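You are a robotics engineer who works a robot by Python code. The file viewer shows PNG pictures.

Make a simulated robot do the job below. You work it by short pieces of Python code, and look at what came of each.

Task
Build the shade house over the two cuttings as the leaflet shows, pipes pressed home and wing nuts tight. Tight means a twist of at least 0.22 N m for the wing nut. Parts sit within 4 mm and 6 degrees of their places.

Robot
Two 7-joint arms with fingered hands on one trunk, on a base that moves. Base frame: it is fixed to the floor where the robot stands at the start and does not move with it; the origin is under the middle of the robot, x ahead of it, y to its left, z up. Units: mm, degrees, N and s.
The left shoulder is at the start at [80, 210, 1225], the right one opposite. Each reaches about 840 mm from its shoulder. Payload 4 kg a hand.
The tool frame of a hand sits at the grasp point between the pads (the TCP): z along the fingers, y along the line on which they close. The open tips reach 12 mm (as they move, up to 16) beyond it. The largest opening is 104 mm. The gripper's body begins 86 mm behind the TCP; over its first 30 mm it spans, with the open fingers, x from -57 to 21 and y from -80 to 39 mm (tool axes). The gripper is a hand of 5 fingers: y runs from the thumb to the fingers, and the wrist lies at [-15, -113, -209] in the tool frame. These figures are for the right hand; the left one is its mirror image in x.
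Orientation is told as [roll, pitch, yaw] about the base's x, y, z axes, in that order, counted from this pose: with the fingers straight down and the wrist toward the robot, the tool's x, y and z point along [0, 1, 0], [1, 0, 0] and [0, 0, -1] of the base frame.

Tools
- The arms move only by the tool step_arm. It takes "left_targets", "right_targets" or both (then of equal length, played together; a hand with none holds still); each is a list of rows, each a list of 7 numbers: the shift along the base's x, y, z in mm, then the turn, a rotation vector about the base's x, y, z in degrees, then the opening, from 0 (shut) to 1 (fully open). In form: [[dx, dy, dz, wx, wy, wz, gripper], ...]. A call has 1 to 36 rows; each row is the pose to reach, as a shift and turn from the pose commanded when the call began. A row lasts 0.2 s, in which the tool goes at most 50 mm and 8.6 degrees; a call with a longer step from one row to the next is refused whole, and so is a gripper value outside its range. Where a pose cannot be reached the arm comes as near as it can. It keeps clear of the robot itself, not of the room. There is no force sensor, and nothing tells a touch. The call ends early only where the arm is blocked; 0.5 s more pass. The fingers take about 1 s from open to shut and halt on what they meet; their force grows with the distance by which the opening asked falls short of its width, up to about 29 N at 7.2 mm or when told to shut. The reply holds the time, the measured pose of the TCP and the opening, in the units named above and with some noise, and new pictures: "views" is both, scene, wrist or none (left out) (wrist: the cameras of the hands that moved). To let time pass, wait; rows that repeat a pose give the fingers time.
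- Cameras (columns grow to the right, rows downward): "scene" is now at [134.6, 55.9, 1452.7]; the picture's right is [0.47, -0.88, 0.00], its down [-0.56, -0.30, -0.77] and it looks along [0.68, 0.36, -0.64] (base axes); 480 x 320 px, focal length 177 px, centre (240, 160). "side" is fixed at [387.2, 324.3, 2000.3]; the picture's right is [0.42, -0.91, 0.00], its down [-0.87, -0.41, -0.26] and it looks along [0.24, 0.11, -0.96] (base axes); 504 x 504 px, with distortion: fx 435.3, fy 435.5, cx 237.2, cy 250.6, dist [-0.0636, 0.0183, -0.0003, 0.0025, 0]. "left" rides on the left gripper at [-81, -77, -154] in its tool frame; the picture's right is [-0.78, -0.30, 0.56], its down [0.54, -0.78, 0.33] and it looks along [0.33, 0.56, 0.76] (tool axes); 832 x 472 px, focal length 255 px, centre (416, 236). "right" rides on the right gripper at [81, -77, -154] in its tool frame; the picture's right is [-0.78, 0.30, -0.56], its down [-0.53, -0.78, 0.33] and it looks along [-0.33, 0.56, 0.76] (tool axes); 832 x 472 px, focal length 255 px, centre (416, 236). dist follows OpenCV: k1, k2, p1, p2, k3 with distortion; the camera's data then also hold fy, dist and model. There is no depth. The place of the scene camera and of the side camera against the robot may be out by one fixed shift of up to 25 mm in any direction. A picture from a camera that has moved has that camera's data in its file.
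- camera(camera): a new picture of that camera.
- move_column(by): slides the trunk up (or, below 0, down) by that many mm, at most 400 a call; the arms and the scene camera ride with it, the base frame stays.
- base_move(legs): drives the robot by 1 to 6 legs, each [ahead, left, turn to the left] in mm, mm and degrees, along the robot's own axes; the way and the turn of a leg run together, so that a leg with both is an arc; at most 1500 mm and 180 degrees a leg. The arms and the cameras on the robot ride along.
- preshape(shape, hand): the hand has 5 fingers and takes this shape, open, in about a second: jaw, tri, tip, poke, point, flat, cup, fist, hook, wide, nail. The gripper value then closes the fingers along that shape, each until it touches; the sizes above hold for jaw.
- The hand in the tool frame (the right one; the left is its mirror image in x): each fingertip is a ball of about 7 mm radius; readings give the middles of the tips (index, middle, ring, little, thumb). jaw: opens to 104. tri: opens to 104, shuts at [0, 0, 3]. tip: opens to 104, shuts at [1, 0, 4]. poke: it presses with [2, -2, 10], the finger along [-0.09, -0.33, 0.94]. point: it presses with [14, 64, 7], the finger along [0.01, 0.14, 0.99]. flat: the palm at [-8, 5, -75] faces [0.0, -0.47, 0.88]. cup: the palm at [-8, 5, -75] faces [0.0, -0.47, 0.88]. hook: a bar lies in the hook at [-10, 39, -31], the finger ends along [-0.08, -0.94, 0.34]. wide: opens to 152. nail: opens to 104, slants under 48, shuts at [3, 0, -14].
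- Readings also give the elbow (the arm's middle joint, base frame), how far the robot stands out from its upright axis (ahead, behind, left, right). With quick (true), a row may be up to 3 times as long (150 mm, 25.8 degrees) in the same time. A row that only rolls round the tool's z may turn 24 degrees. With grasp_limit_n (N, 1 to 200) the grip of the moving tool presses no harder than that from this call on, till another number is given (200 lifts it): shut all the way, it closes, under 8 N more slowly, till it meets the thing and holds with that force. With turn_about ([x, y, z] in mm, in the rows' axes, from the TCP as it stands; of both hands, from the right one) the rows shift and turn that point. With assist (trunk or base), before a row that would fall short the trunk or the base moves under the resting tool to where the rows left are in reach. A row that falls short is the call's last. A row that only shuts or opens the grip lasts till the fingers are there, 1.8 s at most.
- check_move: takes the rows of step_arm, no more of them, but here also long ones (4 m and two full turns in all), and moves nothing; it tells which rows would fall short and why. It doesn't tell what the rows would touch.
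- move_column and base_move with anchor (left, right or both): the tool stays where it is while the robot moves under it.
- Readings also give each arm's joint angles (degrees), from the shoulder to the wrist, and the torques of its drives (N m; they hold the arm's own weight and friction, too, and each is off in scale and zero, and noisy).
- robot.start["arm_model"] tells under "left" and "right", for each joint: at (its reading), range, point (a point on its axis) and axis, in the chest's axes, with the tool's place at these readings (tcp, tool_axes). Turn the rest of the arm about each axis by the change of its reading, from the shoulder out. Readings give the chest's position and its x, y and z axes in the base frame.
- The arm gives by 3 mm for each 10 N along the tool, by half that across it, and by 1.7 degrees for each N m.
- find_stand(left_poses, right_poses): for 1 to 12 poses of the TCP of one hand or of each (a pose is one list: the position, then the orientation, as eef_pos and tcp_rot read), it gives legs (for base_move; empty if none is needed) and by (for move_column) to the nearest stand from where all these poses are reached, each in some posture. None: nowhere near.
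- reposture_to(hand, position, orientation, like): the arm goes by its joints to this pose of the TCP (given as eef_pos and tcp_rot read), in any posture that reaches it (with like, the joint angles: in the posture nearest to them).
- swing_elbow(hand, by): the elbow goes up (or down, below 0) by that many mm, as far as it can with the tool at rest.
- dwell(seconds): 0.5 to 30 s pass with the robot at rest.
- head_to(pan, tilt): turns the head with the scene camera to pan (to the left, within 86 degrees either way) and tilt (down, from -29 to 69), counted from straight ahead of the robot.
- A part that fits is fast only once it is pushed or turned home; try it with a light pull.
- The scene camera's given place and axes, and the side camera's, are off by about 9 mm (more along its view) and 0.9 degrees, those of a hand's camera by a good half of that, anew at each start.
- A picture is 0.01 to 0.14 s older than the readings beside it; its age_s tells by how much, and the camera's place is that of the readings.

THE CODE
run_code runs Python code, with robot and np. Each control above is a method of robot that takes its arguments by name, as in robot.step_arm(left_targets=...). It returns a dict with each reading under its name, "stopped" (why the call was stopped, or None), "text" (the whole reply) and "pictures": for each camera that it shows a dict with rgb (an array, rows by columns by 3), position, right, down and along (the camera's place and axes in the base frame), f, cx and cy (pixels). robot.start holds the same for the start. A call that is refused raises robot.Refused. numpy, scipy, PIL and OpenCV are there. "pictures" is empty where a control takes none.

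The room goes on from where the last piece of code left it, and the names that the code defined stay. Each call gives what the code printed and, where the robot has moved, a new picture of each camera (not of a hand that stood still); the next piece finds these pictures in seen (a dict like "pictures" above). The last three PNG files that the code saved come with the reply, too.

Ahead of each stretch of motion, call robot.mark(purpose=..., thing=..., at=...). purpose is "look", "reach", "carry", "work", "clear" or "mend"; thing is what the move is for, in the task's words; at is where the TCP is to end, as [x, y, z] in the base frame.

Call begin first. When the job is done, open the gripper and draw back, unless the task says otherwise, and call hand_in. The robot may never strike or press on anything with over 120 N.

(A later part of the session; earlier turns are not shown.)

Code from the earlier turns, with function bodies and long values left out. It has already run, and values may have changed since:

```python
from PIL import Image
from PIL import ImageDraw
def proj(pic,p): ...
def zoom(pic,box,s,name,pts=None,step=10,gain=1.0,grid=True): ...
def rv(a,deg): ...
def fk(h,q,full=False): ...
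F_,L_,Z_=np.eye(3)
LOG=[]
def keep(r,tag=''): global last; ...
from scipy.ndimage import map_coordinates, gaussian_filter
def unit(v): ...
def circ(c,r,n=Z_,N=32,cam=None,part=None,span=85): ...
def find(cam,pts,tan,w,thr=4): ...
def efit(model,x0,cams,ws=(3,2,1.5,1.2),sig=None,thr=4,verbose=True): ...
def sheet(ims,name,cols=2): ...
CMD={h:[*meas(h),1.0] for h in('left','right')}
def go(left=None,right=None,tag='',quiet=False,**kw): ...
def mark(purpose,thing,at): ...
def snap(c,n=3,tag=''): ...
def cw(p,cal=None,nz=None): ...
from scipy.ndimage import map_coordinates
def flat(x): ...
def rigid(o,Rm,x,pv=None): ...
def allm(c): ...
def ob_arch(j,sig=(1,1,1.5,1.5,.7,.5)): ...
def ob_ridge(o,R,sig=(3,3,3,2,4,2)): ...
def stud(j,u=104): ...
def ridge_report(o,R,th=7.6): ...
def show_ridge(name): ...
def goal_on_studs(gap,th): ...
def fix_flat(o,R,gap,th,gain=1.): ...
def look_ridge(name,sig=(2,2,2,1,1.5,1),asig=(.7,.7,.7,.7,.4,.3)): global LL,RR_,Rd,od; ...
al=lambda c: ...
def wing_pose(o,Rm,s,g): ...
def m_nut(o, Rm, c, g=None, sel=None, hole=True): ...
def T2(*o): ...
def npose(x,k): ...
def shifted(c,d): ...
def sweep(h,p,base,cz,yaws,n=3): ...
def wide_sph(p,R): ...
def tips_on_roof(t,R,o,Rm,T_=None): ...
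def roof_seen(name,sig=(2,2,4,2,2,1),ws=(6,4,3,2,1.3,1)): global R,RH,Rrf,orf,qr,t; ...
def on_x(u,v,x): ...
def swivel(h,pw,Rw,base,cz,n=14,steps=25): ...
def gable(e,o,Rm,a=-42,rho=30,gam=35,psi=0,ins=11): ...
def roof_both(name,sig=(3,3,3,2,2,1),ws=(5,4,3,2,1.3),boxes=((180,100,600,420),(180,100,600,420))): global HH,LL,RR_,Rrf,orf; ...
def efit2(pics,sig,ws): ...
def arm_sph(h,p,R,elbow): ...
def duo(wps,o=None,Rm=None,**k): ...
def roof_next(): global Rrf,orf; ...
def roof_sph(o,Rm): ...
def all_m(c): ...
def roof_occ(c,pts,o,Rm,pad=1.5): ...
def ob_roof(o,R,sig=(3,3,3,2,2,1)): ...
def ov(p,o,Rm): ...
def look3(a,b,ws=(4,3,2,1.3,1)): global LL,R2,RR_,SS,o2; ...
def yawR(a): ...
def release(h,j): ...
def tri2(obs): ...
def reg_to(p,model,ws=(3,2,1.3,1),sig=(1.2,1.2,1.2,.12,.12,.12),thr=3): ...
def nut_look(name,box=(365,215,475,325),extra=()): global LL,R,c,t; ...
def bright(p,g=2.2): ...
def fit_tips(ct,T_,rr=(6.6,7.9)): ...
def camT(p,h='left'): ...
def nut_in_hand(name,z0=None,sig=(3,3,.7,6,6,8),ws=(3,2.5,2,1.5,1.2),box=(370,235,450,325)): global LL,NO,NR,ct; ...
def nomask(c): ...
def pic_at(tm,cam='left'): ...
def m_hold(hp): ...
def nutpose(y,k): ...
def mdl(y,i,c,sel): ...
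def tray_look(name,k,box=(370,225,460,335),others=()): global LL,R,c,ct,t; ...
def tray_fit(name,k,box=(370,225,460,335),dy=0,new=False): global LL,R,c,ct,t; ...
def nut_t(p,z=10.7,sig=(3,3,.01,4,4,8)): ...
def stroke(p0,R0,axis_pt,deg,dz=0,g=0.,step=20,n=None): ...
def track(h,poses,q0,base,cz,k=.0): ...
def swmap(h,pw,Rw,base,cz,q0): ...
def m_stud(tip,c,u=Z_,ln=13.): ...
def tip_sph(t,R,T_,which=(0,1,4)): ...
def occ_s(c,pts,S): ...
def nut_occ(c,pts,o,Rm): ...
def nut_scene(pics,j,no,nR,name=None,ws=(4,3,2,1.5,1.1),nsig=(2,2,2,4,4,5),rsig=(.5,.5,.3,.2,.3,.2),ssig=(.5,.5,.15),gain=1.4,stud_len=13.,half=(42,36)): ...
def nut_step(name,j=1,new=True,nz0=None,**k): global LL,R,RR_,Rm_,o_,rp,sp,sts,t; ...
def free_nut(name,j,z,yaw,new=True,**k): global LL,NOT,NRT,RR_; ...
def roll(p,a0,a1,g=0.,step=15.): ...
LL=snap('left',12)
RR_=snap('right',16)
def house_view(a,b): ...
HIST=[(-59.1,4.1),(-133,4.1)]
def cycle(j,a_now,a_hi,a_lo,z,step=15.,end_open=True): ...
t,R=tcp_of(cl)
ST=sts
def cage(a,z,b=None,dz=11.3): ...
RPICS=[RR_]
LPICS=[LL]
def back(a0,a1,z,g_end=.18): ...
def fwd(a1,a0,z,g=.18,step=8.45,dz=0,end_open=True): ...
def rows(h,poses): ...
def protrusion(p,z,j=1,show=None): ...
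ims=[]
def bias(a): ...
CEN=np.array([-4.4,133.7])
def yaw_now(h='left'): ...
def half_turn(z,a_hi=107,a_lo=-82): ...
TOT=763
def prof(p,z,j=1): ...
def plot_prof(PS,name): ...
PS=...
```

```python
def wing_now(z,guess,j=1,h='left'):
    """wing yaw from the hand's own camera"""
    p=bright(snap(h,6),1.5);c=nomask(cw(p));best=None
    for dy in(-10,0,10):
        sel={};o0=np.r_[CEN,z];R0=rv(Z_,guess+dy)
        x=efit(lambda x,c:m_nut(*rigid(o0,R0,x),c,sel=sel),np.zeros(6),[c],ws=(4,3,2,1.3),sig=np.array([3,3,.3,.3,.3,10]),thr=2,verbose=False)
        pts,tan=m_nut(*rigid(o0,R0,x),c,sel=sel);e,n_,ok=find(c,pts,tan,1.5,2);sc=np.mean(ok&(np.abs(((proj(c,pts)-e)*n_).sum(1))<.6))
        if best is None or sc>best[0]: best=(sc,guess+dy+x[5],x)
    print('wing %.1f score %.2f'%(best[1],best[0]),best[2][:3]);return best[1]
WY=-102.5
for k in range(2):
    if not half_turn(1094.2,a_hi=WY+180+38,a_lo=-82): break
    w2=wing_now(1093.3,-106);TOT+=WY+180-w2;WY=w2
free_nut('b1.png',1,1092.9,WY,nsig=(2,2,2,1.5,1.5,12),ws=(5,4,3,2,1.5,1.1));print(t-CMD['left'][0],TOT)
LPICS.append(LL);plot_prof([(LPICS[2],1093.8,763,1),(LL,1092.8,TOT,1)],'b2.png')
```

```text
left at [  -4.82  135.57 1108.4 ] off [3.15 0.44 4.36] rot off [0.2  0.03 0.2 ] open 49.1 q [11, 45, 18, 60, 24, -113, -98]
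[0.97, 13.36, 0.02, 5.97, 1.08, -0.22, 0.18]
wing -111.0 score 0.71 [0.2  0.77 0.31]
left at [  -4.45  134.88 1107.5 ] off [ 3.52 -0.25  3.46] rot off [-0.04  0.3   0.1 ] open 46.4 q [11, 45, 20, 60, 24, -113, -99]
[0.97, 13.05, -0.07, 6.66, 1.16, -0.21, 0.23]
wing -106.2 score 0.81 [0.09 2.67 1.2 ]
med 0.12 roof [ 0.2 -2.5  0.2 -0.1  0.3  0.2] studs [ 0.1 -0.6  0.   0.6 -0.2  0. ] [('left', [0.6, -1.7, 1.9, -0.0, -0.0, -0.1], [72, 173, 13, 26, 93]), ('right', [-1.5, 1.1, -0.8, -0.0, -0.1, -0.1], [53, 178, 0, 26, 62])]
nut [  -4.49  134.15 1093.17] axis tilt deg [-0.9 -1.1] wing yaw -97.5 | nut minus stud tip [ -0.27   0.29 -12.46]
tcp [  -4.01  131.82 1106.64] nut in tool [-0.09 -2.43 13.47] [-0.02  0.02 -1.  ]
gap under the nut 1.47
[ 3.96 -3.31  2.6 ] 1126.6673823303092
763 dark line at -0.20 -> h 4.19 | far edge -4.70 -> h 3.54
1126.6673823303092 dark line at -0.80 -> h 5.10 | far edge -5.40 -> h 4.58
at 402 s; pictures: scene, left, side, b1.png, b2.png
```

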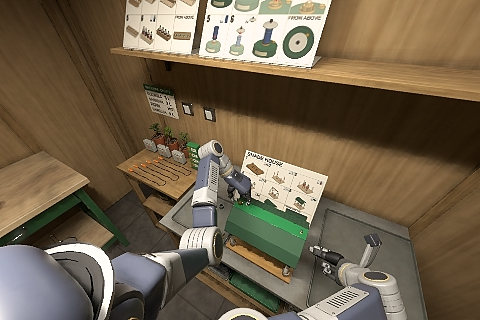

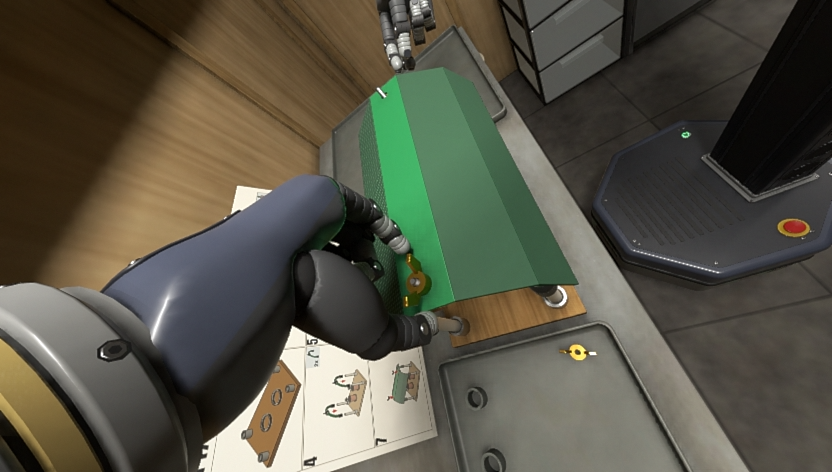

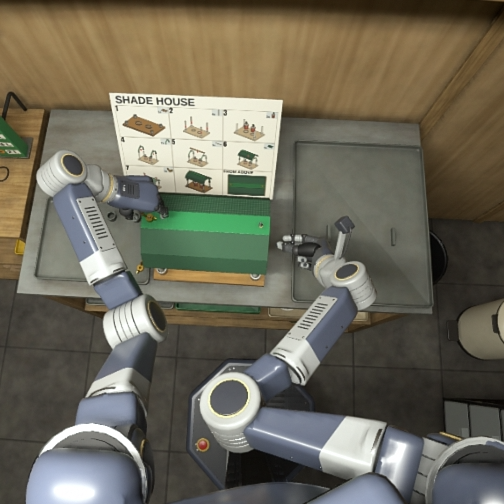

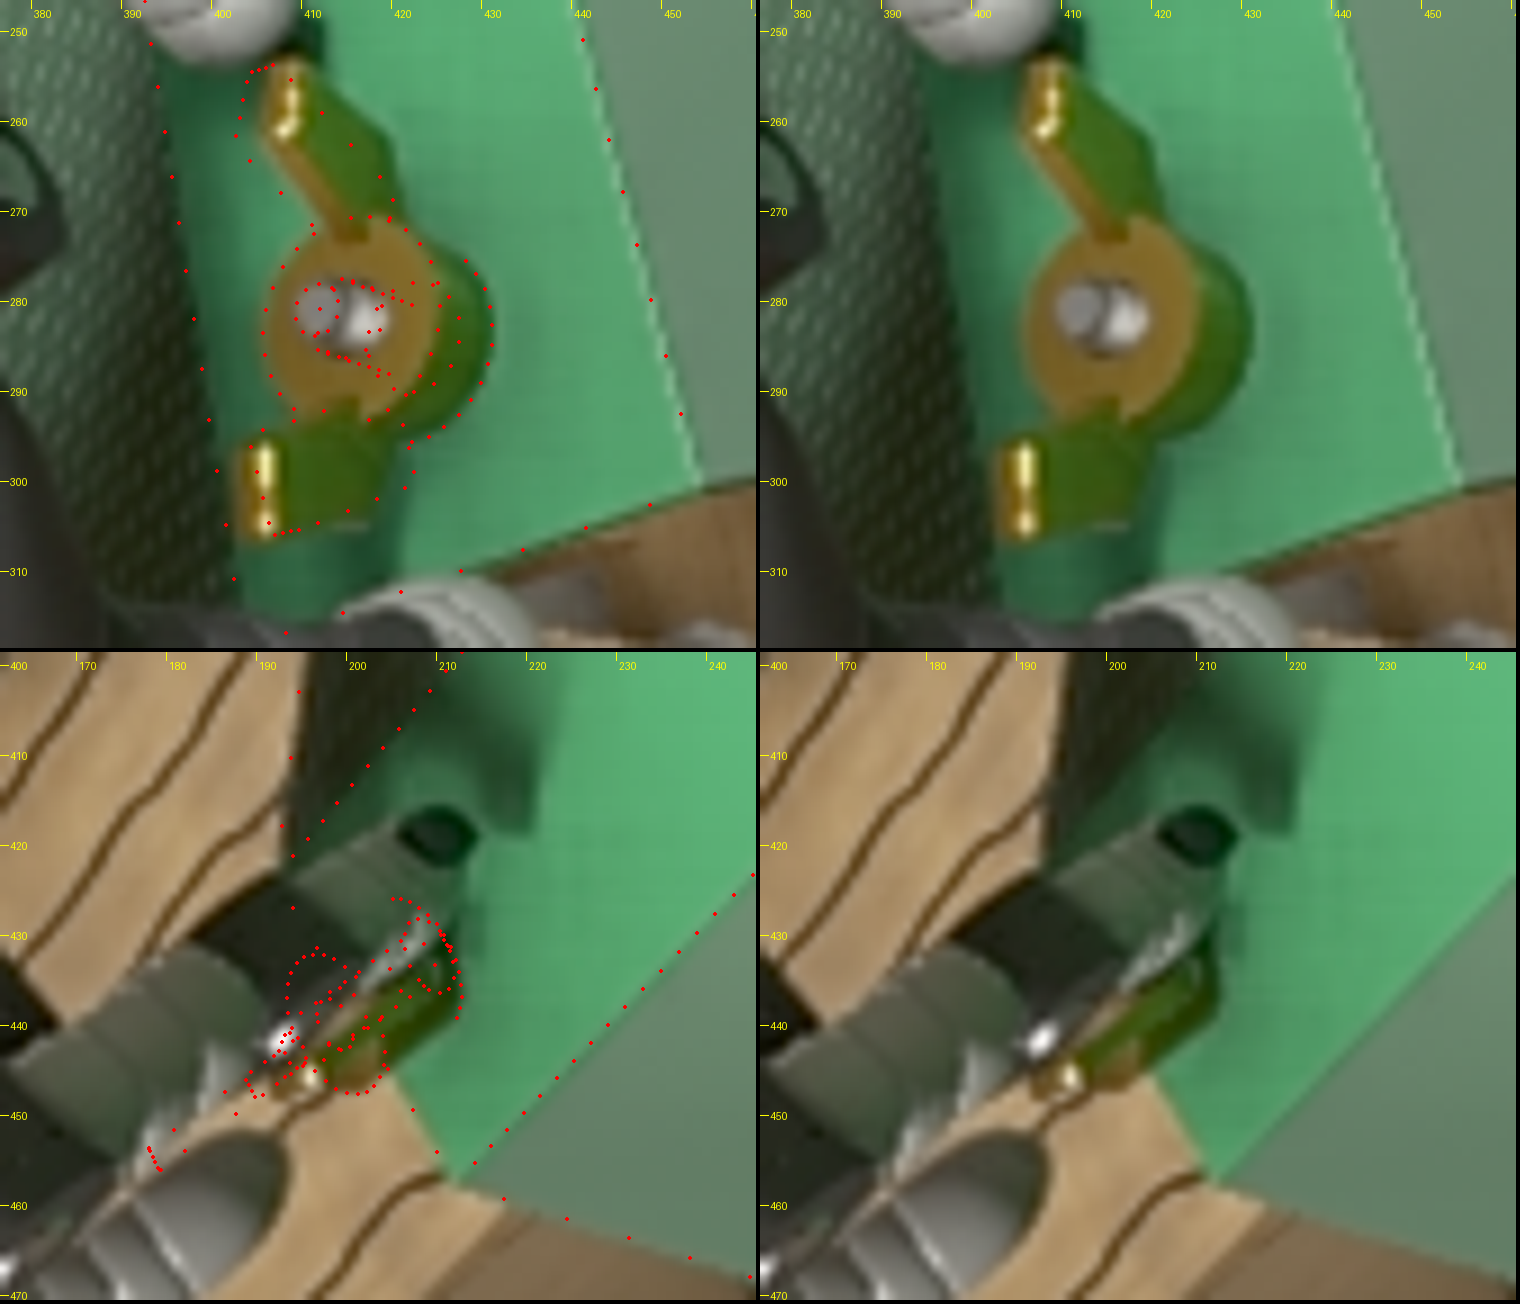

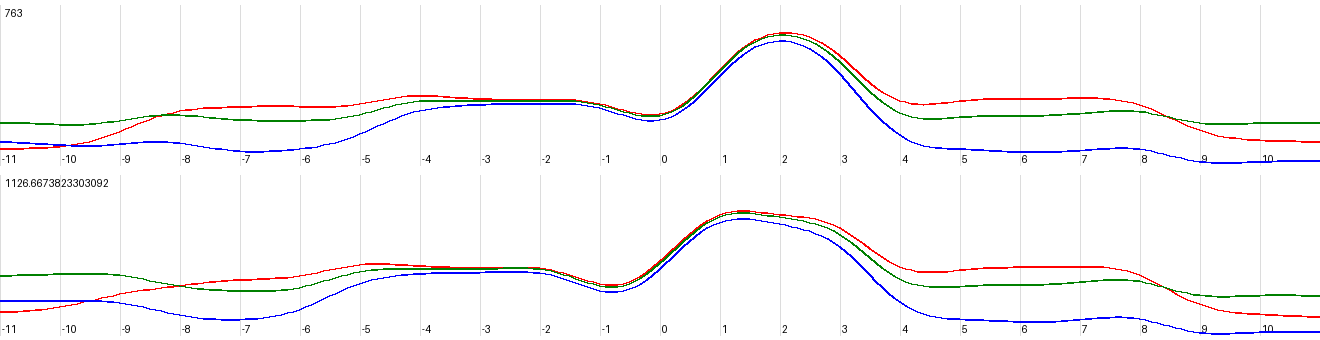

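```python
for h in('left','right'):
    q=np.array(last[h+'_joint angles']);T7,RR7,pts,ax=fk(h,q,True);a7=RR7.T@ax[6];print(h,'axis 7 in tool',a7,'lever of TCP (mm)',np.cross(a7,RR7.T@(T7-pts[6])))
V=[];seenT=set()
for p in LOG:
    rd=p.get('rd')
    if rd and rd.get('time',0)>289 and rd['time'] not in seenT:
        seenT.add(rd['time']);V.append((rd['time'],p['tag'],rd['left_joint torques'][6],round(rd['left_joint angles'][6])))
print(V)
```

```text
left axis 7 in tool [-0.  -0.6 -0.8] lever of TCP (mm) [-35.33  12.05  -9.08]
right axis 7 in tool [-0.   0.6  0.8] lever of TCP (mm) [35.31 12.01 -9.04]
[(290.7, 'pre n1', 0.25, -8), (293.9, 'pre n1b', 0.14, 45), (295.1, 'at n1', 0.21, 46), (296.4, 'close n1', 0.18, 46), (297.9, 'lift n1', 0.23, 45), (300.9, 'pre n1c', 0.17, 79), (302.1, 'at n1', 0.17, 79), (304.3, 'close n1', 0.18, 79), (305.7, 'lift n1', 0.16, 80), (307.7, '', 0.24, 80), (309.7, '', 0.19, 80), (312.6, '', 0.16, 80), (315.8, 'nut over stud', 0.16, 105), (316.9, 'nut 2mm', 0.23, 106), (317.6, 'nut 1mm', 0.17, 106), (318.5, 'nut on', 0.19, 107), (321.3, 'turn1', 0.25, 7), (324.0, 'turn1b', 0.2, -82), (327.5, 'let go', 0.19, -31), (331.4, 'regrip', 0.18, 65), (335.0, 'turn2', 0.12, -84), (337.3, 'open', 0.21, -83), (342.0, 'turn3a', 0.22, 13), (346.1, 'reset', 0.23, 52), (349.2, 'turn4', 0.22, -20), (352.2, 'turn4b', 0.22, -90), (356.9, 'back', 0.2, 100), (363.6, 'turn5', 0.24, -99), (373.1, 'fwd', 0.26, -98), (382.8, 'fwd', 0.21, -98), (392.4, 'fwd', 0.18, -98), (402.4, 'fwd', 0.23, -99)]
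at 402 s; pictures: none, as the robot has not moved
```

```python
WY=-105.
def bias(a): return np.array([np.interp(a,[-83,-60,0,64,117],v) for v in([3.4,3.5,3.7,2.2,1.6],[-2.5,-2.,.2,.3,.7],[2.4,2.9,3.1,2.6,2.2])])
CEN=np.array([-4.4,133.9]);zc=1093.9
PB=back(yaw_now(),WY+180+38,zc);mark('work','wing nut',PB[-1][0]);r=go(left=PB,tag='back',views='none')
print(r['left_joint torques'])
r=go(left=fwd(yaw_now(),-82,zc,end_open=False),tag='fwd');print(r['left_joint torques'],r['left_fingertips'])
free_nut('a1.png',1,1092.5,-108,nsig=(2,2,2,1.5,1.5,12),ws=(5,4,3,2,1.5,1.1));print(t-CMD['left'][0])
```

```text
left at [  -2.79  132.36 1107.3 ] off [ 2.92 -1.35  4.33] rot off [ 0.08 -0.18  0.1 ] open 17.3 q [-25, 48, 36, 60, -64, -107, 96]
[1.02, 12.76, -1.71, 4.7, -0.52, 0.18, 0.19]
left at [  -4.24  135.66 1106.1 ] off [ 4.02 -0.36  3.32] rot off [0.09 0.11 0.  ] open 11.8 q [10, 45, 21, 60, 22, -113, -100]
[0.81, 13.29, 0.11, 6.48, 1.16, -0.36, 0.23] [[-0.4, 14.1, 4.8], [7.4, -3.3, -48.8], [25.2, -5.7, -57.5], [36.3, -8.0, -63.1], [-1.3, -15.6, 3.1]]
med 0.12 roof [-1.2 -1.   0.4 -0.1 -0.4  0.7] studs [-0.8 -0.6 -0.   0.7  0.2 -0. ] [('left', [-0.2, -1.4, 2.6, 0.1, -0.0, -0.1], [49, 173, 14, 24, 93]), ('right', [-1.3, 1.1, -0.7, -0.0, -0.1, -0.0], [29, 176, 0, 26, 66])]
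nut [  -5.76  134.02 1093.21] axis tilt deg [-1.3  0.4] wing yaw -112.3 | nut minus stud tip [ -0.61   0.11 -12.42]
tcp [  -4.31  132.66 1105.2 ] nut in tool [-1.24 -1.56 11.99] [-0.02 -0.01 -1.  ]
gap under the nut 1.16
[ 3.95 -3.36  2.42]
at 412 s; pictures: scene, left, side, a1.png
```

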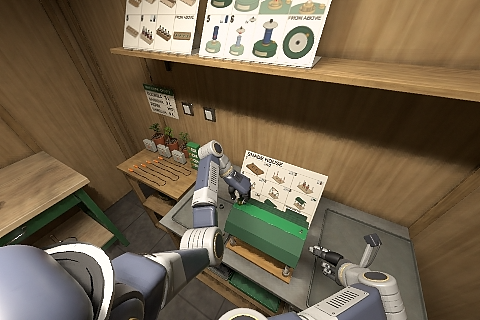

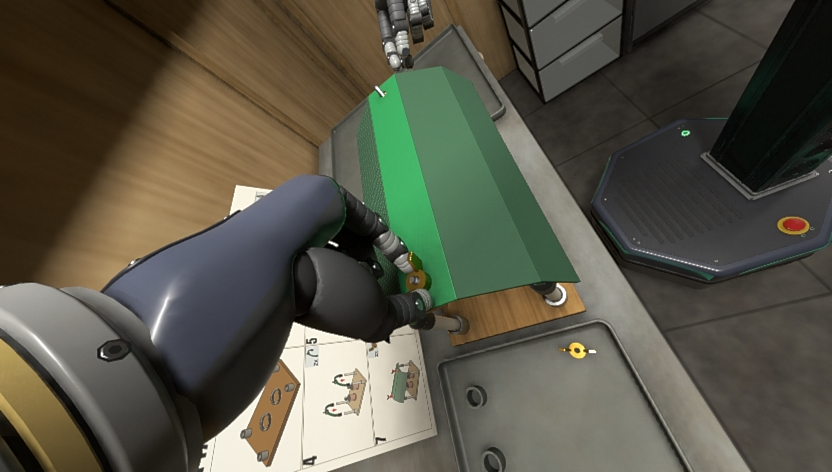

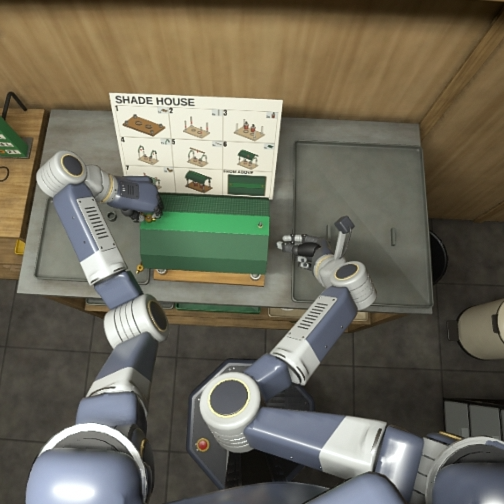

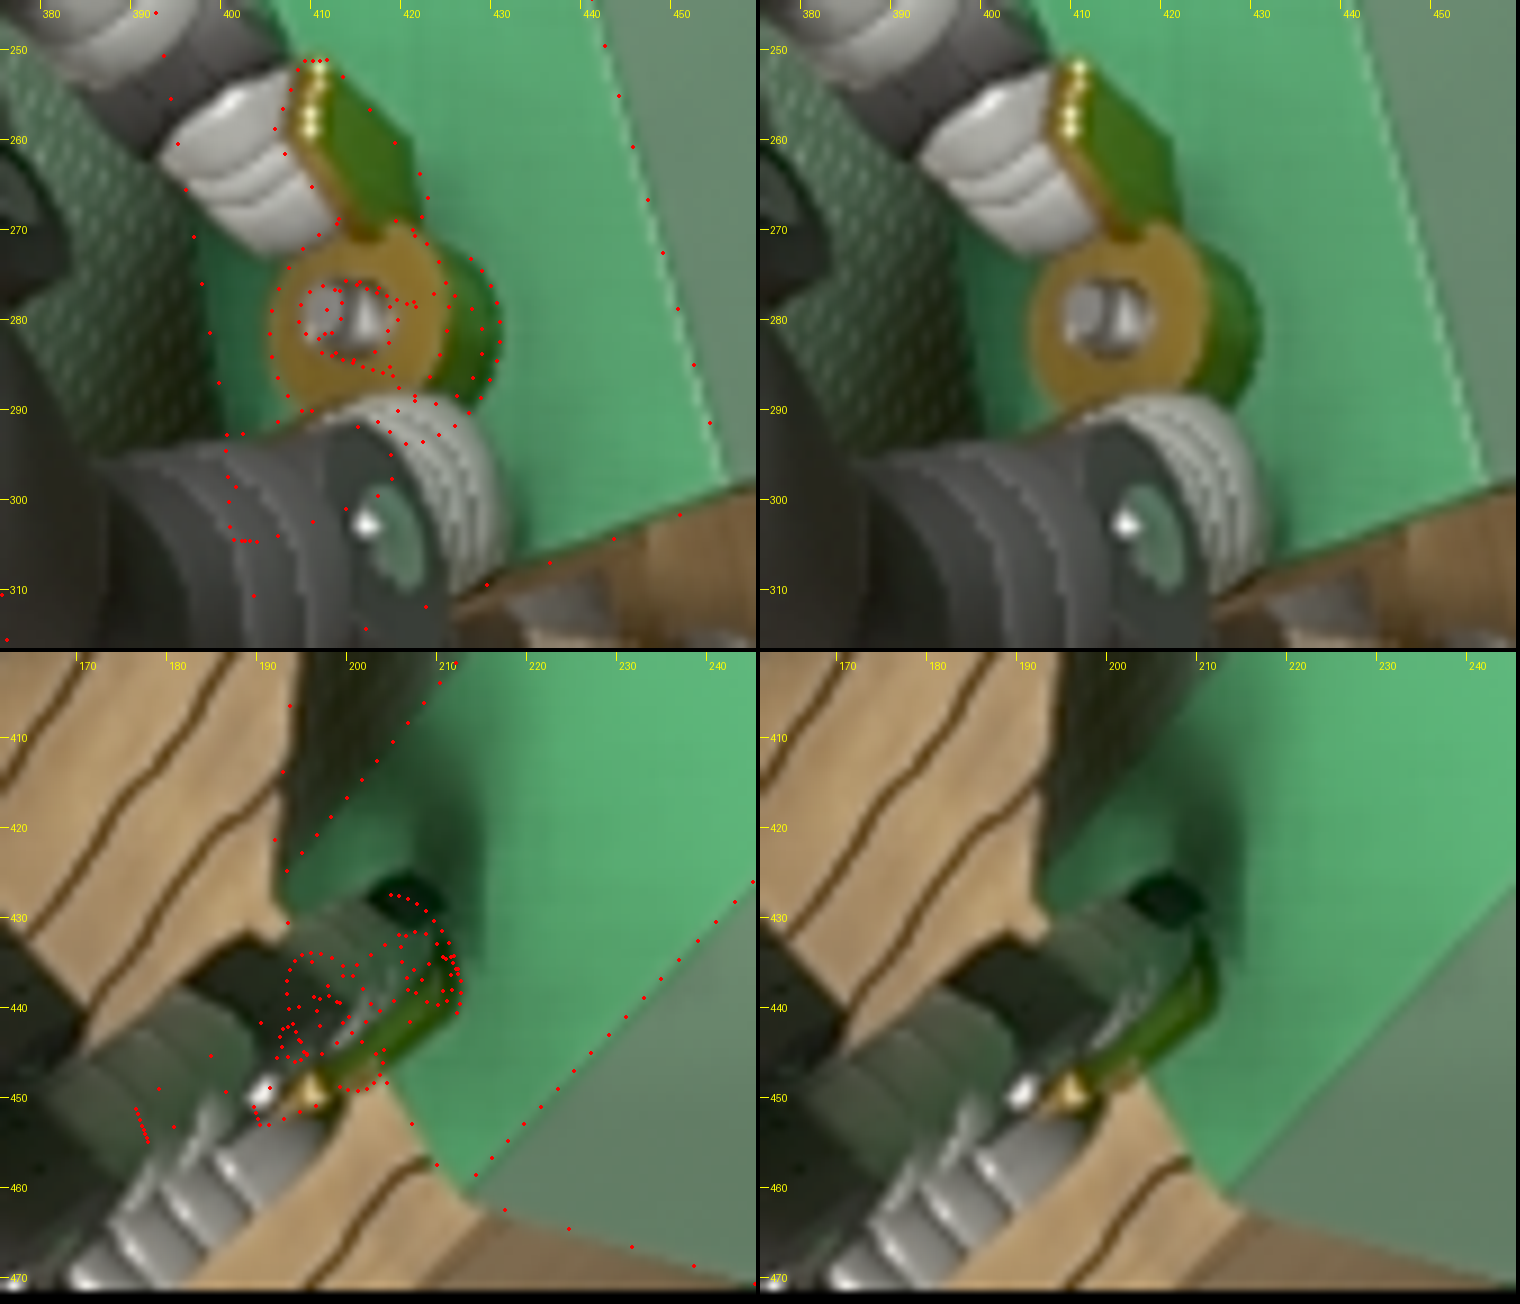

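```python
WY=-112.3;TOT=1313;zc=1094.5
p,Rc,g=CMD['left']
PB=[(p,Rc,.46)]+back(yaw_now(),WY+180+39,zc);mark('work','wing nut',PB[-1][0]);r=go(left=PB,tag='back',views='none')
def twist(r=None,h='left'):
    r=r or last;return (T7[h]-r[h+'_joint torques'][6])/.8*(1 if h=='left' else -1)
T7={'left':.205}
def feel(a_end,z,step=33.8,lim=.09,g=.18):
    while yaw_now()>a_end+1:
        a=max(a_end,yaw_now()-step);r=go(left=fwd(yaw_now(),a,z,g=g,end_open=False),tag='feel',quiet=True)
        print('yaw %.0f twist %.2f'%(a,twist()),r['left_opening'],r['left_fingertips'][0],r['left_fingertips'][4],r['left_joint torques'])
        if r['stopped'] or twist()>lim: return True
    return False
print(feel(-82,zc))
free_nut('b1.png',1,1092.1,yaw_now()-25,nsig=(2,2,2,1.5,1.5,12),ws=(5,4,3,2,1.5,1.1));print(t-CMD['left'][0])
```

```text
left at [  -3.2   134.25 1107.3 ] off [2.53 0.54 3.78] rot off [ 0.03 -0.1  -0.  ] open 15.8 q [-26, 46, 35, 63, -63, -105, 90]
yaw 73 twist 0.08 18.6 [-1.3, 15.6, 3.4] [-1.0, -15.8, 3.0] [1.37, 10.09, -1.6, 6.89, -0.93, 0.31, 0.14]
yaw 39 twist 0.02 18.5 [0.1, 16.2, 3.9] [-2.3, -16.1, 2.9] [0.8, 9.69, -0.96, 6.62, -0.5, 0.53, 0.19]
yaw 5 twist -0.03 18.5 [0.1, 16.2, 3.9] [-1.0, -15.0, 3.2] [0.07, 8.04, -1.17, 6.28, 0.58, 0.37, 0.23]
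yaw -28 twist 0.03 18.1 [-0.4, 16.9, 3.6] [-1.0, -15.0, 3.2] [1.03, 9.66, -1.02, 5.99, 1.22, -0.07, 0.18]
yaw -62 twist 0.01 18.2 [0.2, 15.7, 3.3] [-0.5, -16.7, 3.0] [0.99, 11.26, -0.81, 5.47, 1.01, -0.41, 0.2]
yaw -82 twist -0.02 18.2 [0.2, 15.7, 3.3] [-1.7, -17.5, 2.9] [1.22, 13.59, -0.31, 6.39, 1.23, -0.51, 0.22]
False
med 0.12 roof [-1.9 -2.4  0.3 -0.1 -0.5  0.7] studs [ 1.7 -2.2  0.   0.4 -0.9 -0. ] [('left', [-0.6, -1.7, 1.9, 0.1, -0.1, -0.2], [51, 172, 11, 24, 94]), ('right', [-1.1, 1.0, -0.6, -0.0, -0.1, -0.0], [29, 175, 0, 26, 62])]
nut [  -5.92  133.52 1092.52] axis tilt deg [-1.6  0. ] wing yaw -102.2 | nut minus stud tip [ -3.3    1.17 -13.13]
tcp [  -5.45  132.79 1104.97] nut in tool [-0.4  -0.82 12.45] [-0.02 -0.   -1.  ]
gap under the nut 0.61
[ 2.81 -3.22  1.59]
at 424 s; pictures: scene, left, side, b1.png
```

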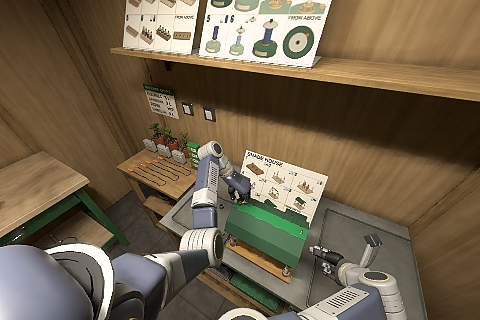

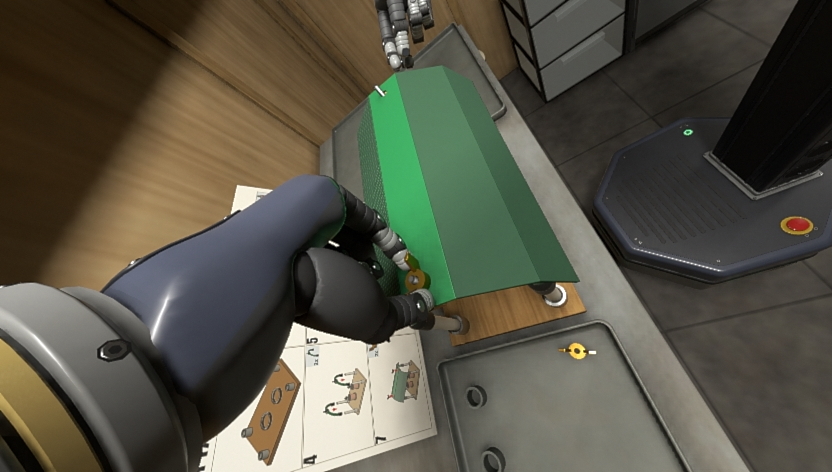

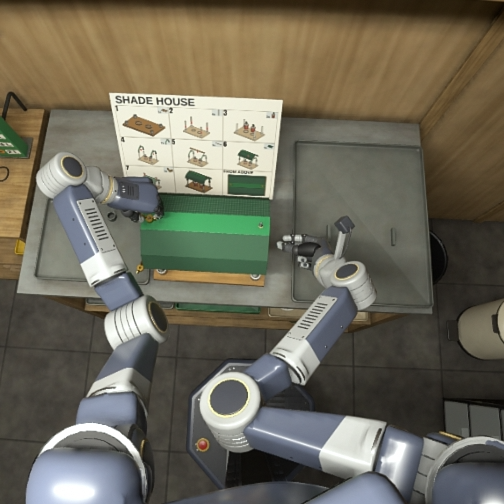

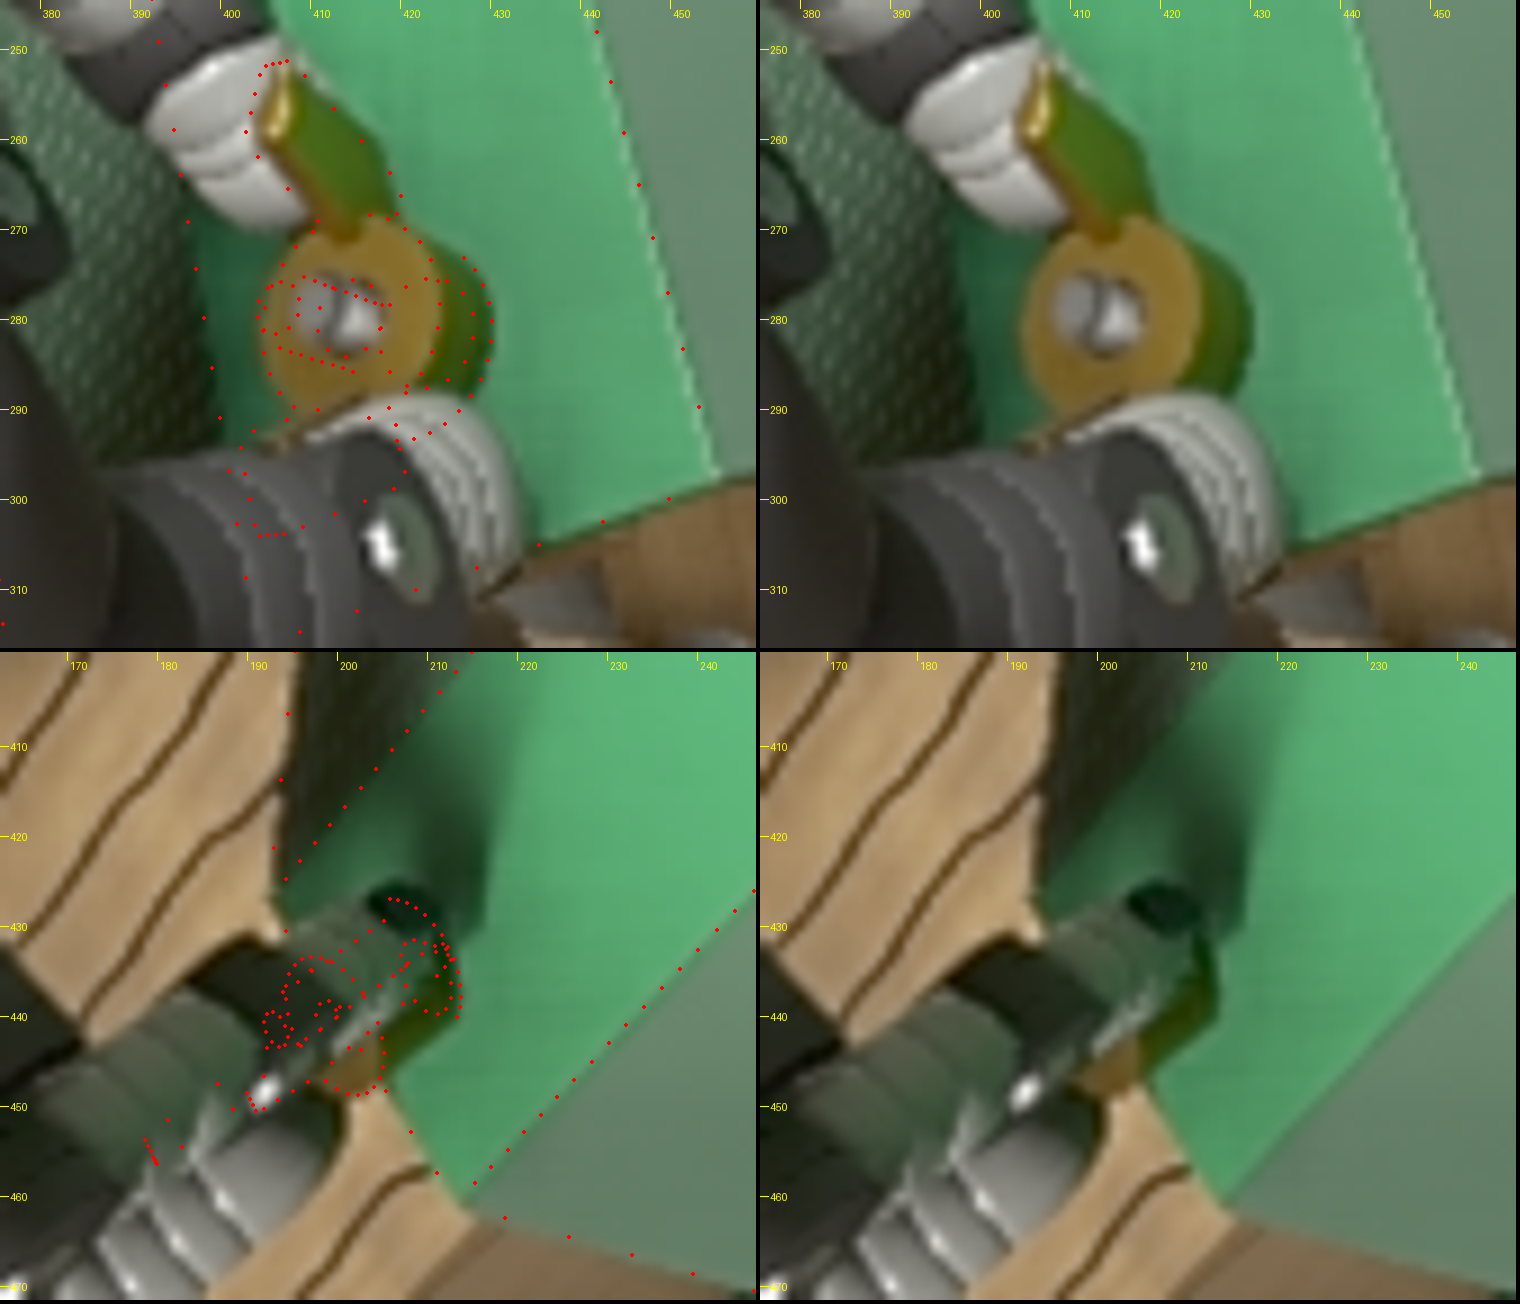

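```python
L1=[p for p in LOG if p['cam']=='left' and 410<p['rd']['time']<414][-1]
plot_prof([(LPICS[3],1092.8,1127,1),(L1,1092.3,1313,1),(LL,1091.9,1483,1)],'a1.png')
ims=[]
for p in(LPICS[2],LPICS[3],L1,LL):
    ims.append(zoom(p,(398,264,434,300),11,None,grid=False,gain=1.2))
sheet(ims,'a2.png',cols=4)
```

```text
1127 dark line at -0.80 -> h 5.10 | far edge -5.40 -> h 4.58
1313 dark line at -1.00 -> h 5.35 | far edge -5.50 -> h 4.69
1483 dark line at -1.40 -> h 5.81 | far edge -5.70 -> h 4.88
at 424 s; pictures: a1.png, a2.png
```

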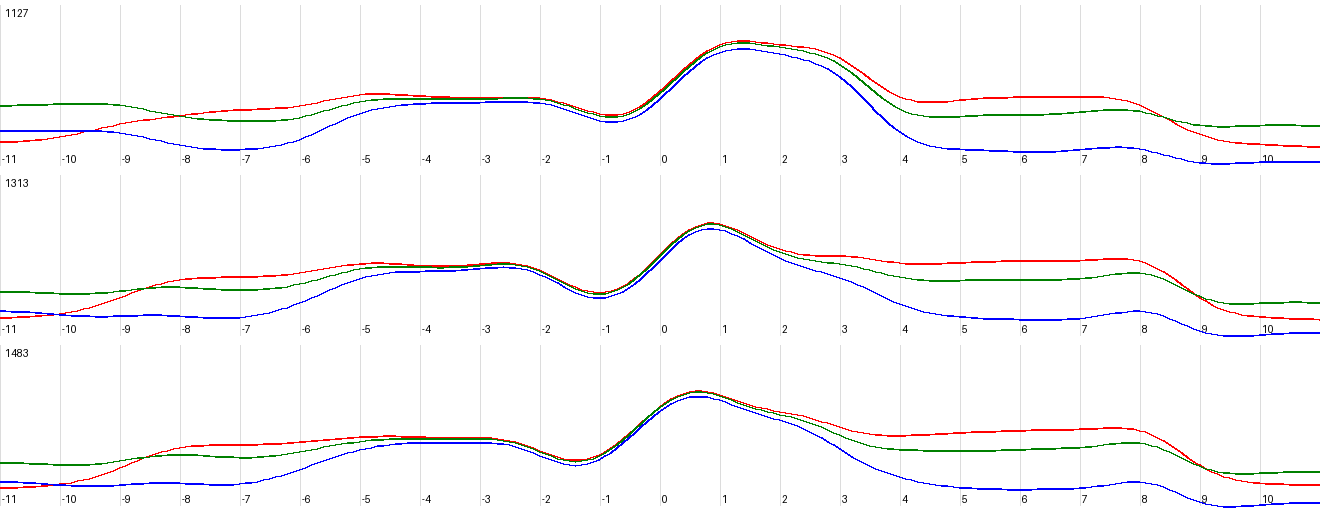

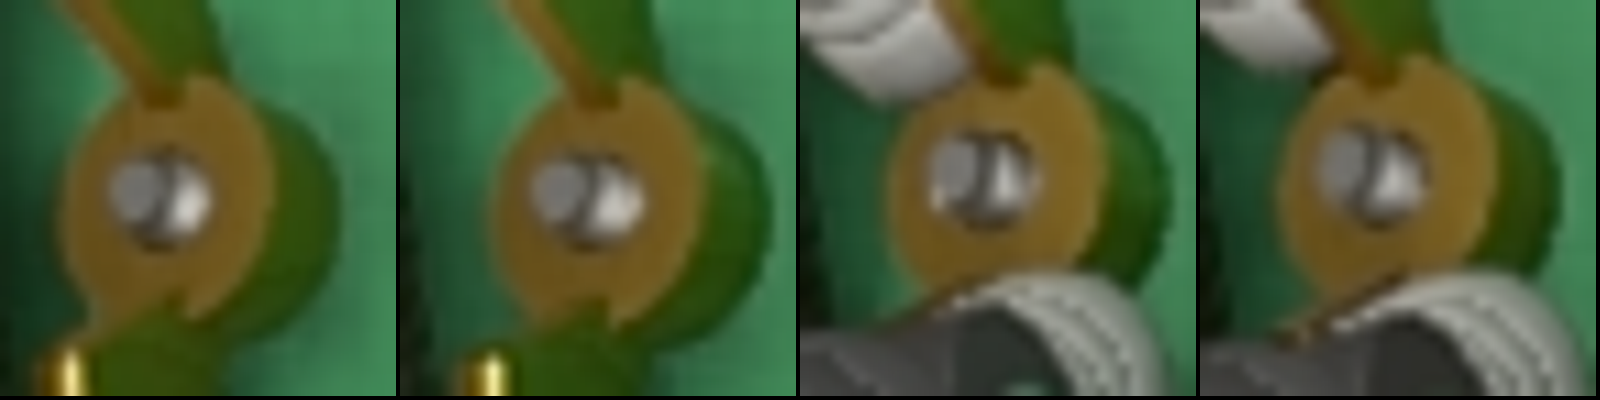

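```python
WY=-103.;TOT=1484;zc=1094.5;CEN=np.array([-4.6,133.7])
p,Rc,g=CMD['left']
PB=[(p,Rc,.46)]+back(yaw_now(),WY+180+38,zc);mark('work','wing nut',PB[-1][0]);r=go(left=PB,tag='back',views='none')
print(feel(-82,zc,lim=.1))
free_nut('b1.png',1,1092.0,yaw_now()-22,nsig=(2,2,2,1.5,1.5,12),ws=(5,4,3,2,1.5,1.1));print(t-CMD['left'][0])
```

```text
left at [  -2.52  134.84 1107.2 ] off [3.37 1.34 3.62] rot off [-0.1  -0.27  0.  ] open 17.2 q [-25, 49, 38, 59, -65, -107, 98]
yaw 81 twist 0.08 17.7 [-0.5, 14.9, 4.3] [-2.6, -14.1, 1.7] [0.42, 10.84, -1.91, 5.27, -0.45, 0.44, 0.14]
yaw 47 twist 0.11 17.7 [-0.3, 16.9, 4.1] [-5.3, -13.5, 1.6] [0.18, 8.36, -1.49, 5.69, 0.64, 0.6, 0.12]
True
med 0.15 roof [-0.4 -1.1  0.1  0.1  0.6 -0.2] studs [-0.8 -0.9 -0.  -0.  -0.5 -0. ] [('left', [-0.2, 0.8, 1.6, -0.2, -0.1, 0.0], [37, 98, 8, 0, 0]), ('right', [-0.9, 1.6, -0.9, -0.0, -0.2, 0.1], [34, 175, 0, 26, 59])]
nut [  -2.46  135.52 1092.19] axis tilt deg [0.3 1.3] wing yaw 16.7 | nut minus stud tip [  2.7    1.95 -13.43]
tcp [  -5.22  135.35 1106.39] nut in tool [-2.02  2.05 14.18] [ 0.02  0.01 -1.  ]
gap under the nut 0.18
[1.39 2.05 3.32]
at 432 s; pictures: scene, left, side, b1.png
```

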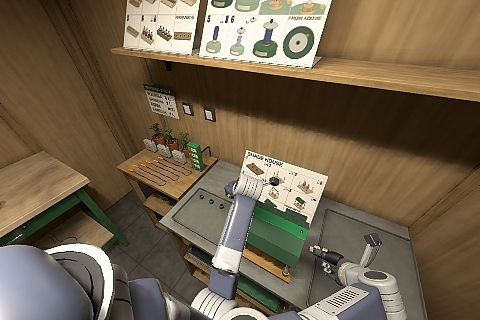

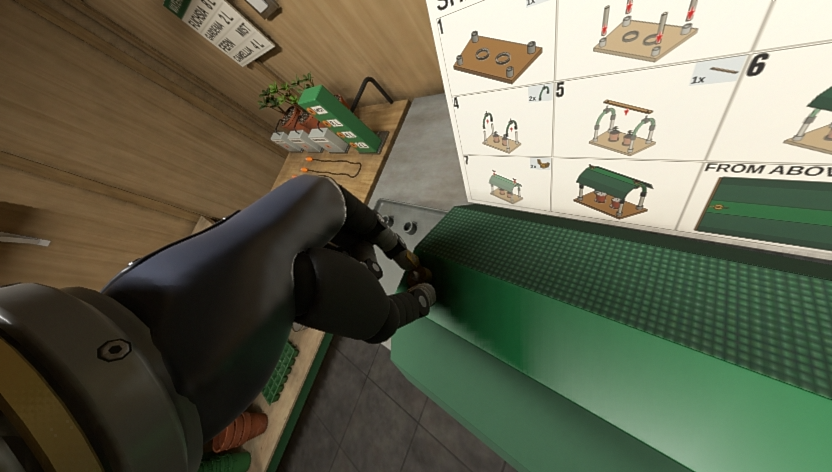

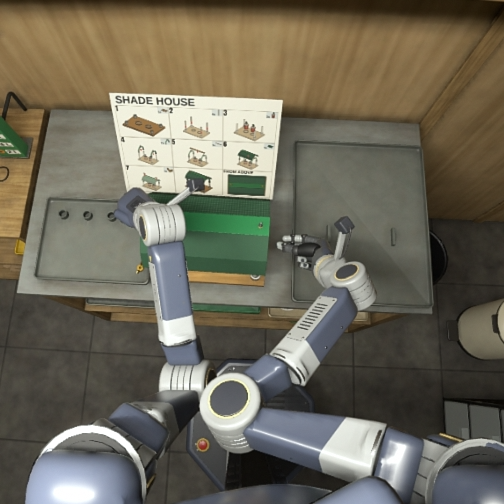

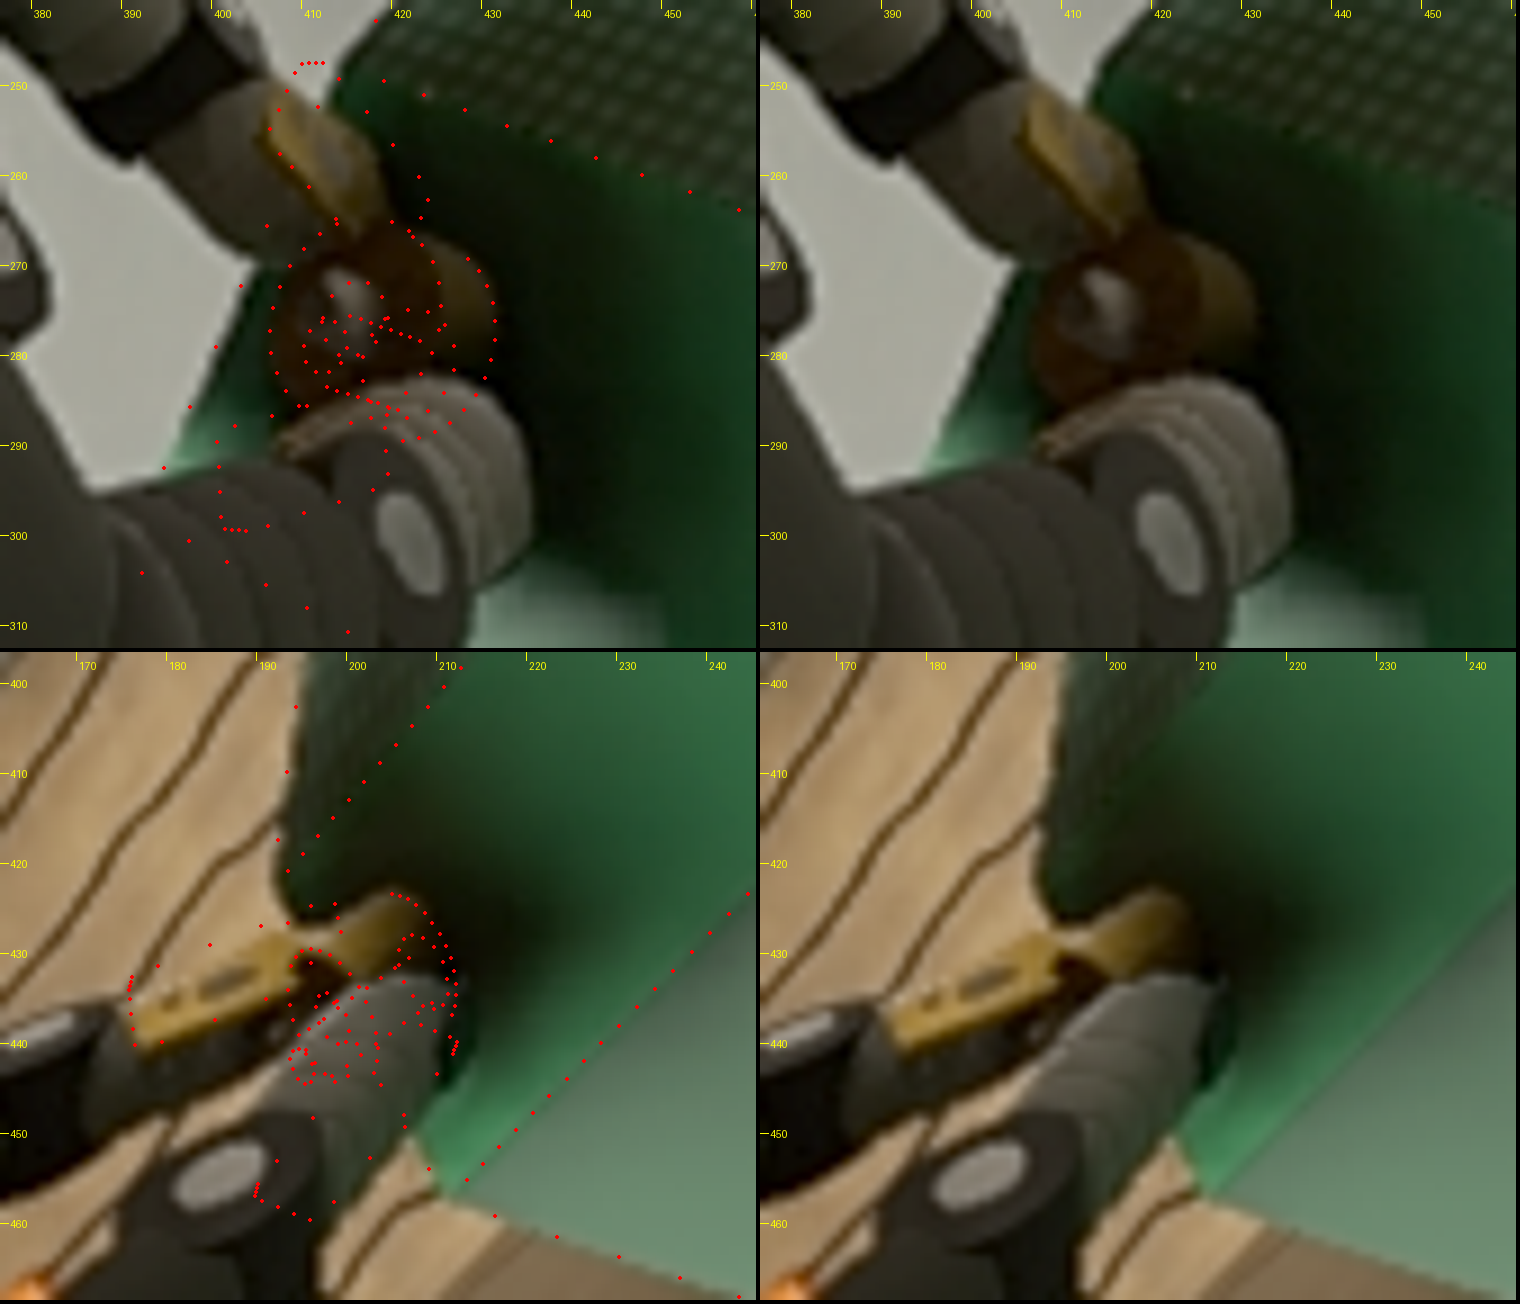

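```python
def mid_tips(h='left'):
    T_=np.array(last[h+'_fingertips']);return (T_[0]+T_[4])/2
def tighten(da,z,g=.18,extra=-.8,b=None,n=2):
    a0=yaw_now();a=a0-da;m=mid_tips();off=np.array([m[0]+extra,m[1],0])
    pg=np.r_[CEN,z+11.3]-yawR(a)@off-(bias(a) if b is None else b);p0,_,g0=CMD['left']
    r=go(left=[(p0+(pg-p0)*(k+1)/n,yawR(a0-da*(k+1)/n),g) for k in range(n)]+[(pg,yawR(a),g)],tag='tighten',quiet=True)
    tw=[twist()];print('yaw %.0f twist %.2f'%(a,tw[0]),r['left_opening'],r['left_fingertips'][0],r['left_fingertips'][4],r['left_joint torques'],r['stopped']);return r
mark('work','wing nut',CMD['left'][0])
r=tighten(12,1094.2,b=np.array([2.2,1.,3.]))
free_nut('a1.png',1,1092.0,22,nsig=(2,2,.5,1.5,1.5,12),ws=(5,4,3,2,1.5,1.1));print(t-CMD['left'][0])
```

```text
yaw 35 twist 0.13 18.7 [-0.7, 16.2, 3.7] [-6.3, -12.7, 2.2] [-0.19, 8.33, -1.47, 5.64, 0.44, 0.29, 0.1] None
med 0.14 roof [-1.1 -1.4 -0.2 -0.1  0.2 -0.1] studs [ 0.9  0.7  0.  -0.4 -0.7 -0. ] [('left', [-1.4, 0.7, 0.9, -0.2, -0.0, 0.0], [31, 116, 16, 0, 0]), ('right', [-0.7, 1.3, -0.9, -0.0, -0.2, 0.1], [26, 176, 12, 26, 61])]
nut [  -3.73  134.53 1091.73] axis tilt deg [-0.1  0.7] wing yaw 26.8 | nut minus stud tip [ -0.31  -0.65 -13.91]
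tcp [  -7.63  135.9  1105.44] nut in tool [-3.51  2.39 13.67] [ 0.02  0.   -1.  ]
gap under the nut 0.29
[2.64 1.25 2.94]
at 433 s; pictures: scene, left, side, a1.png
```

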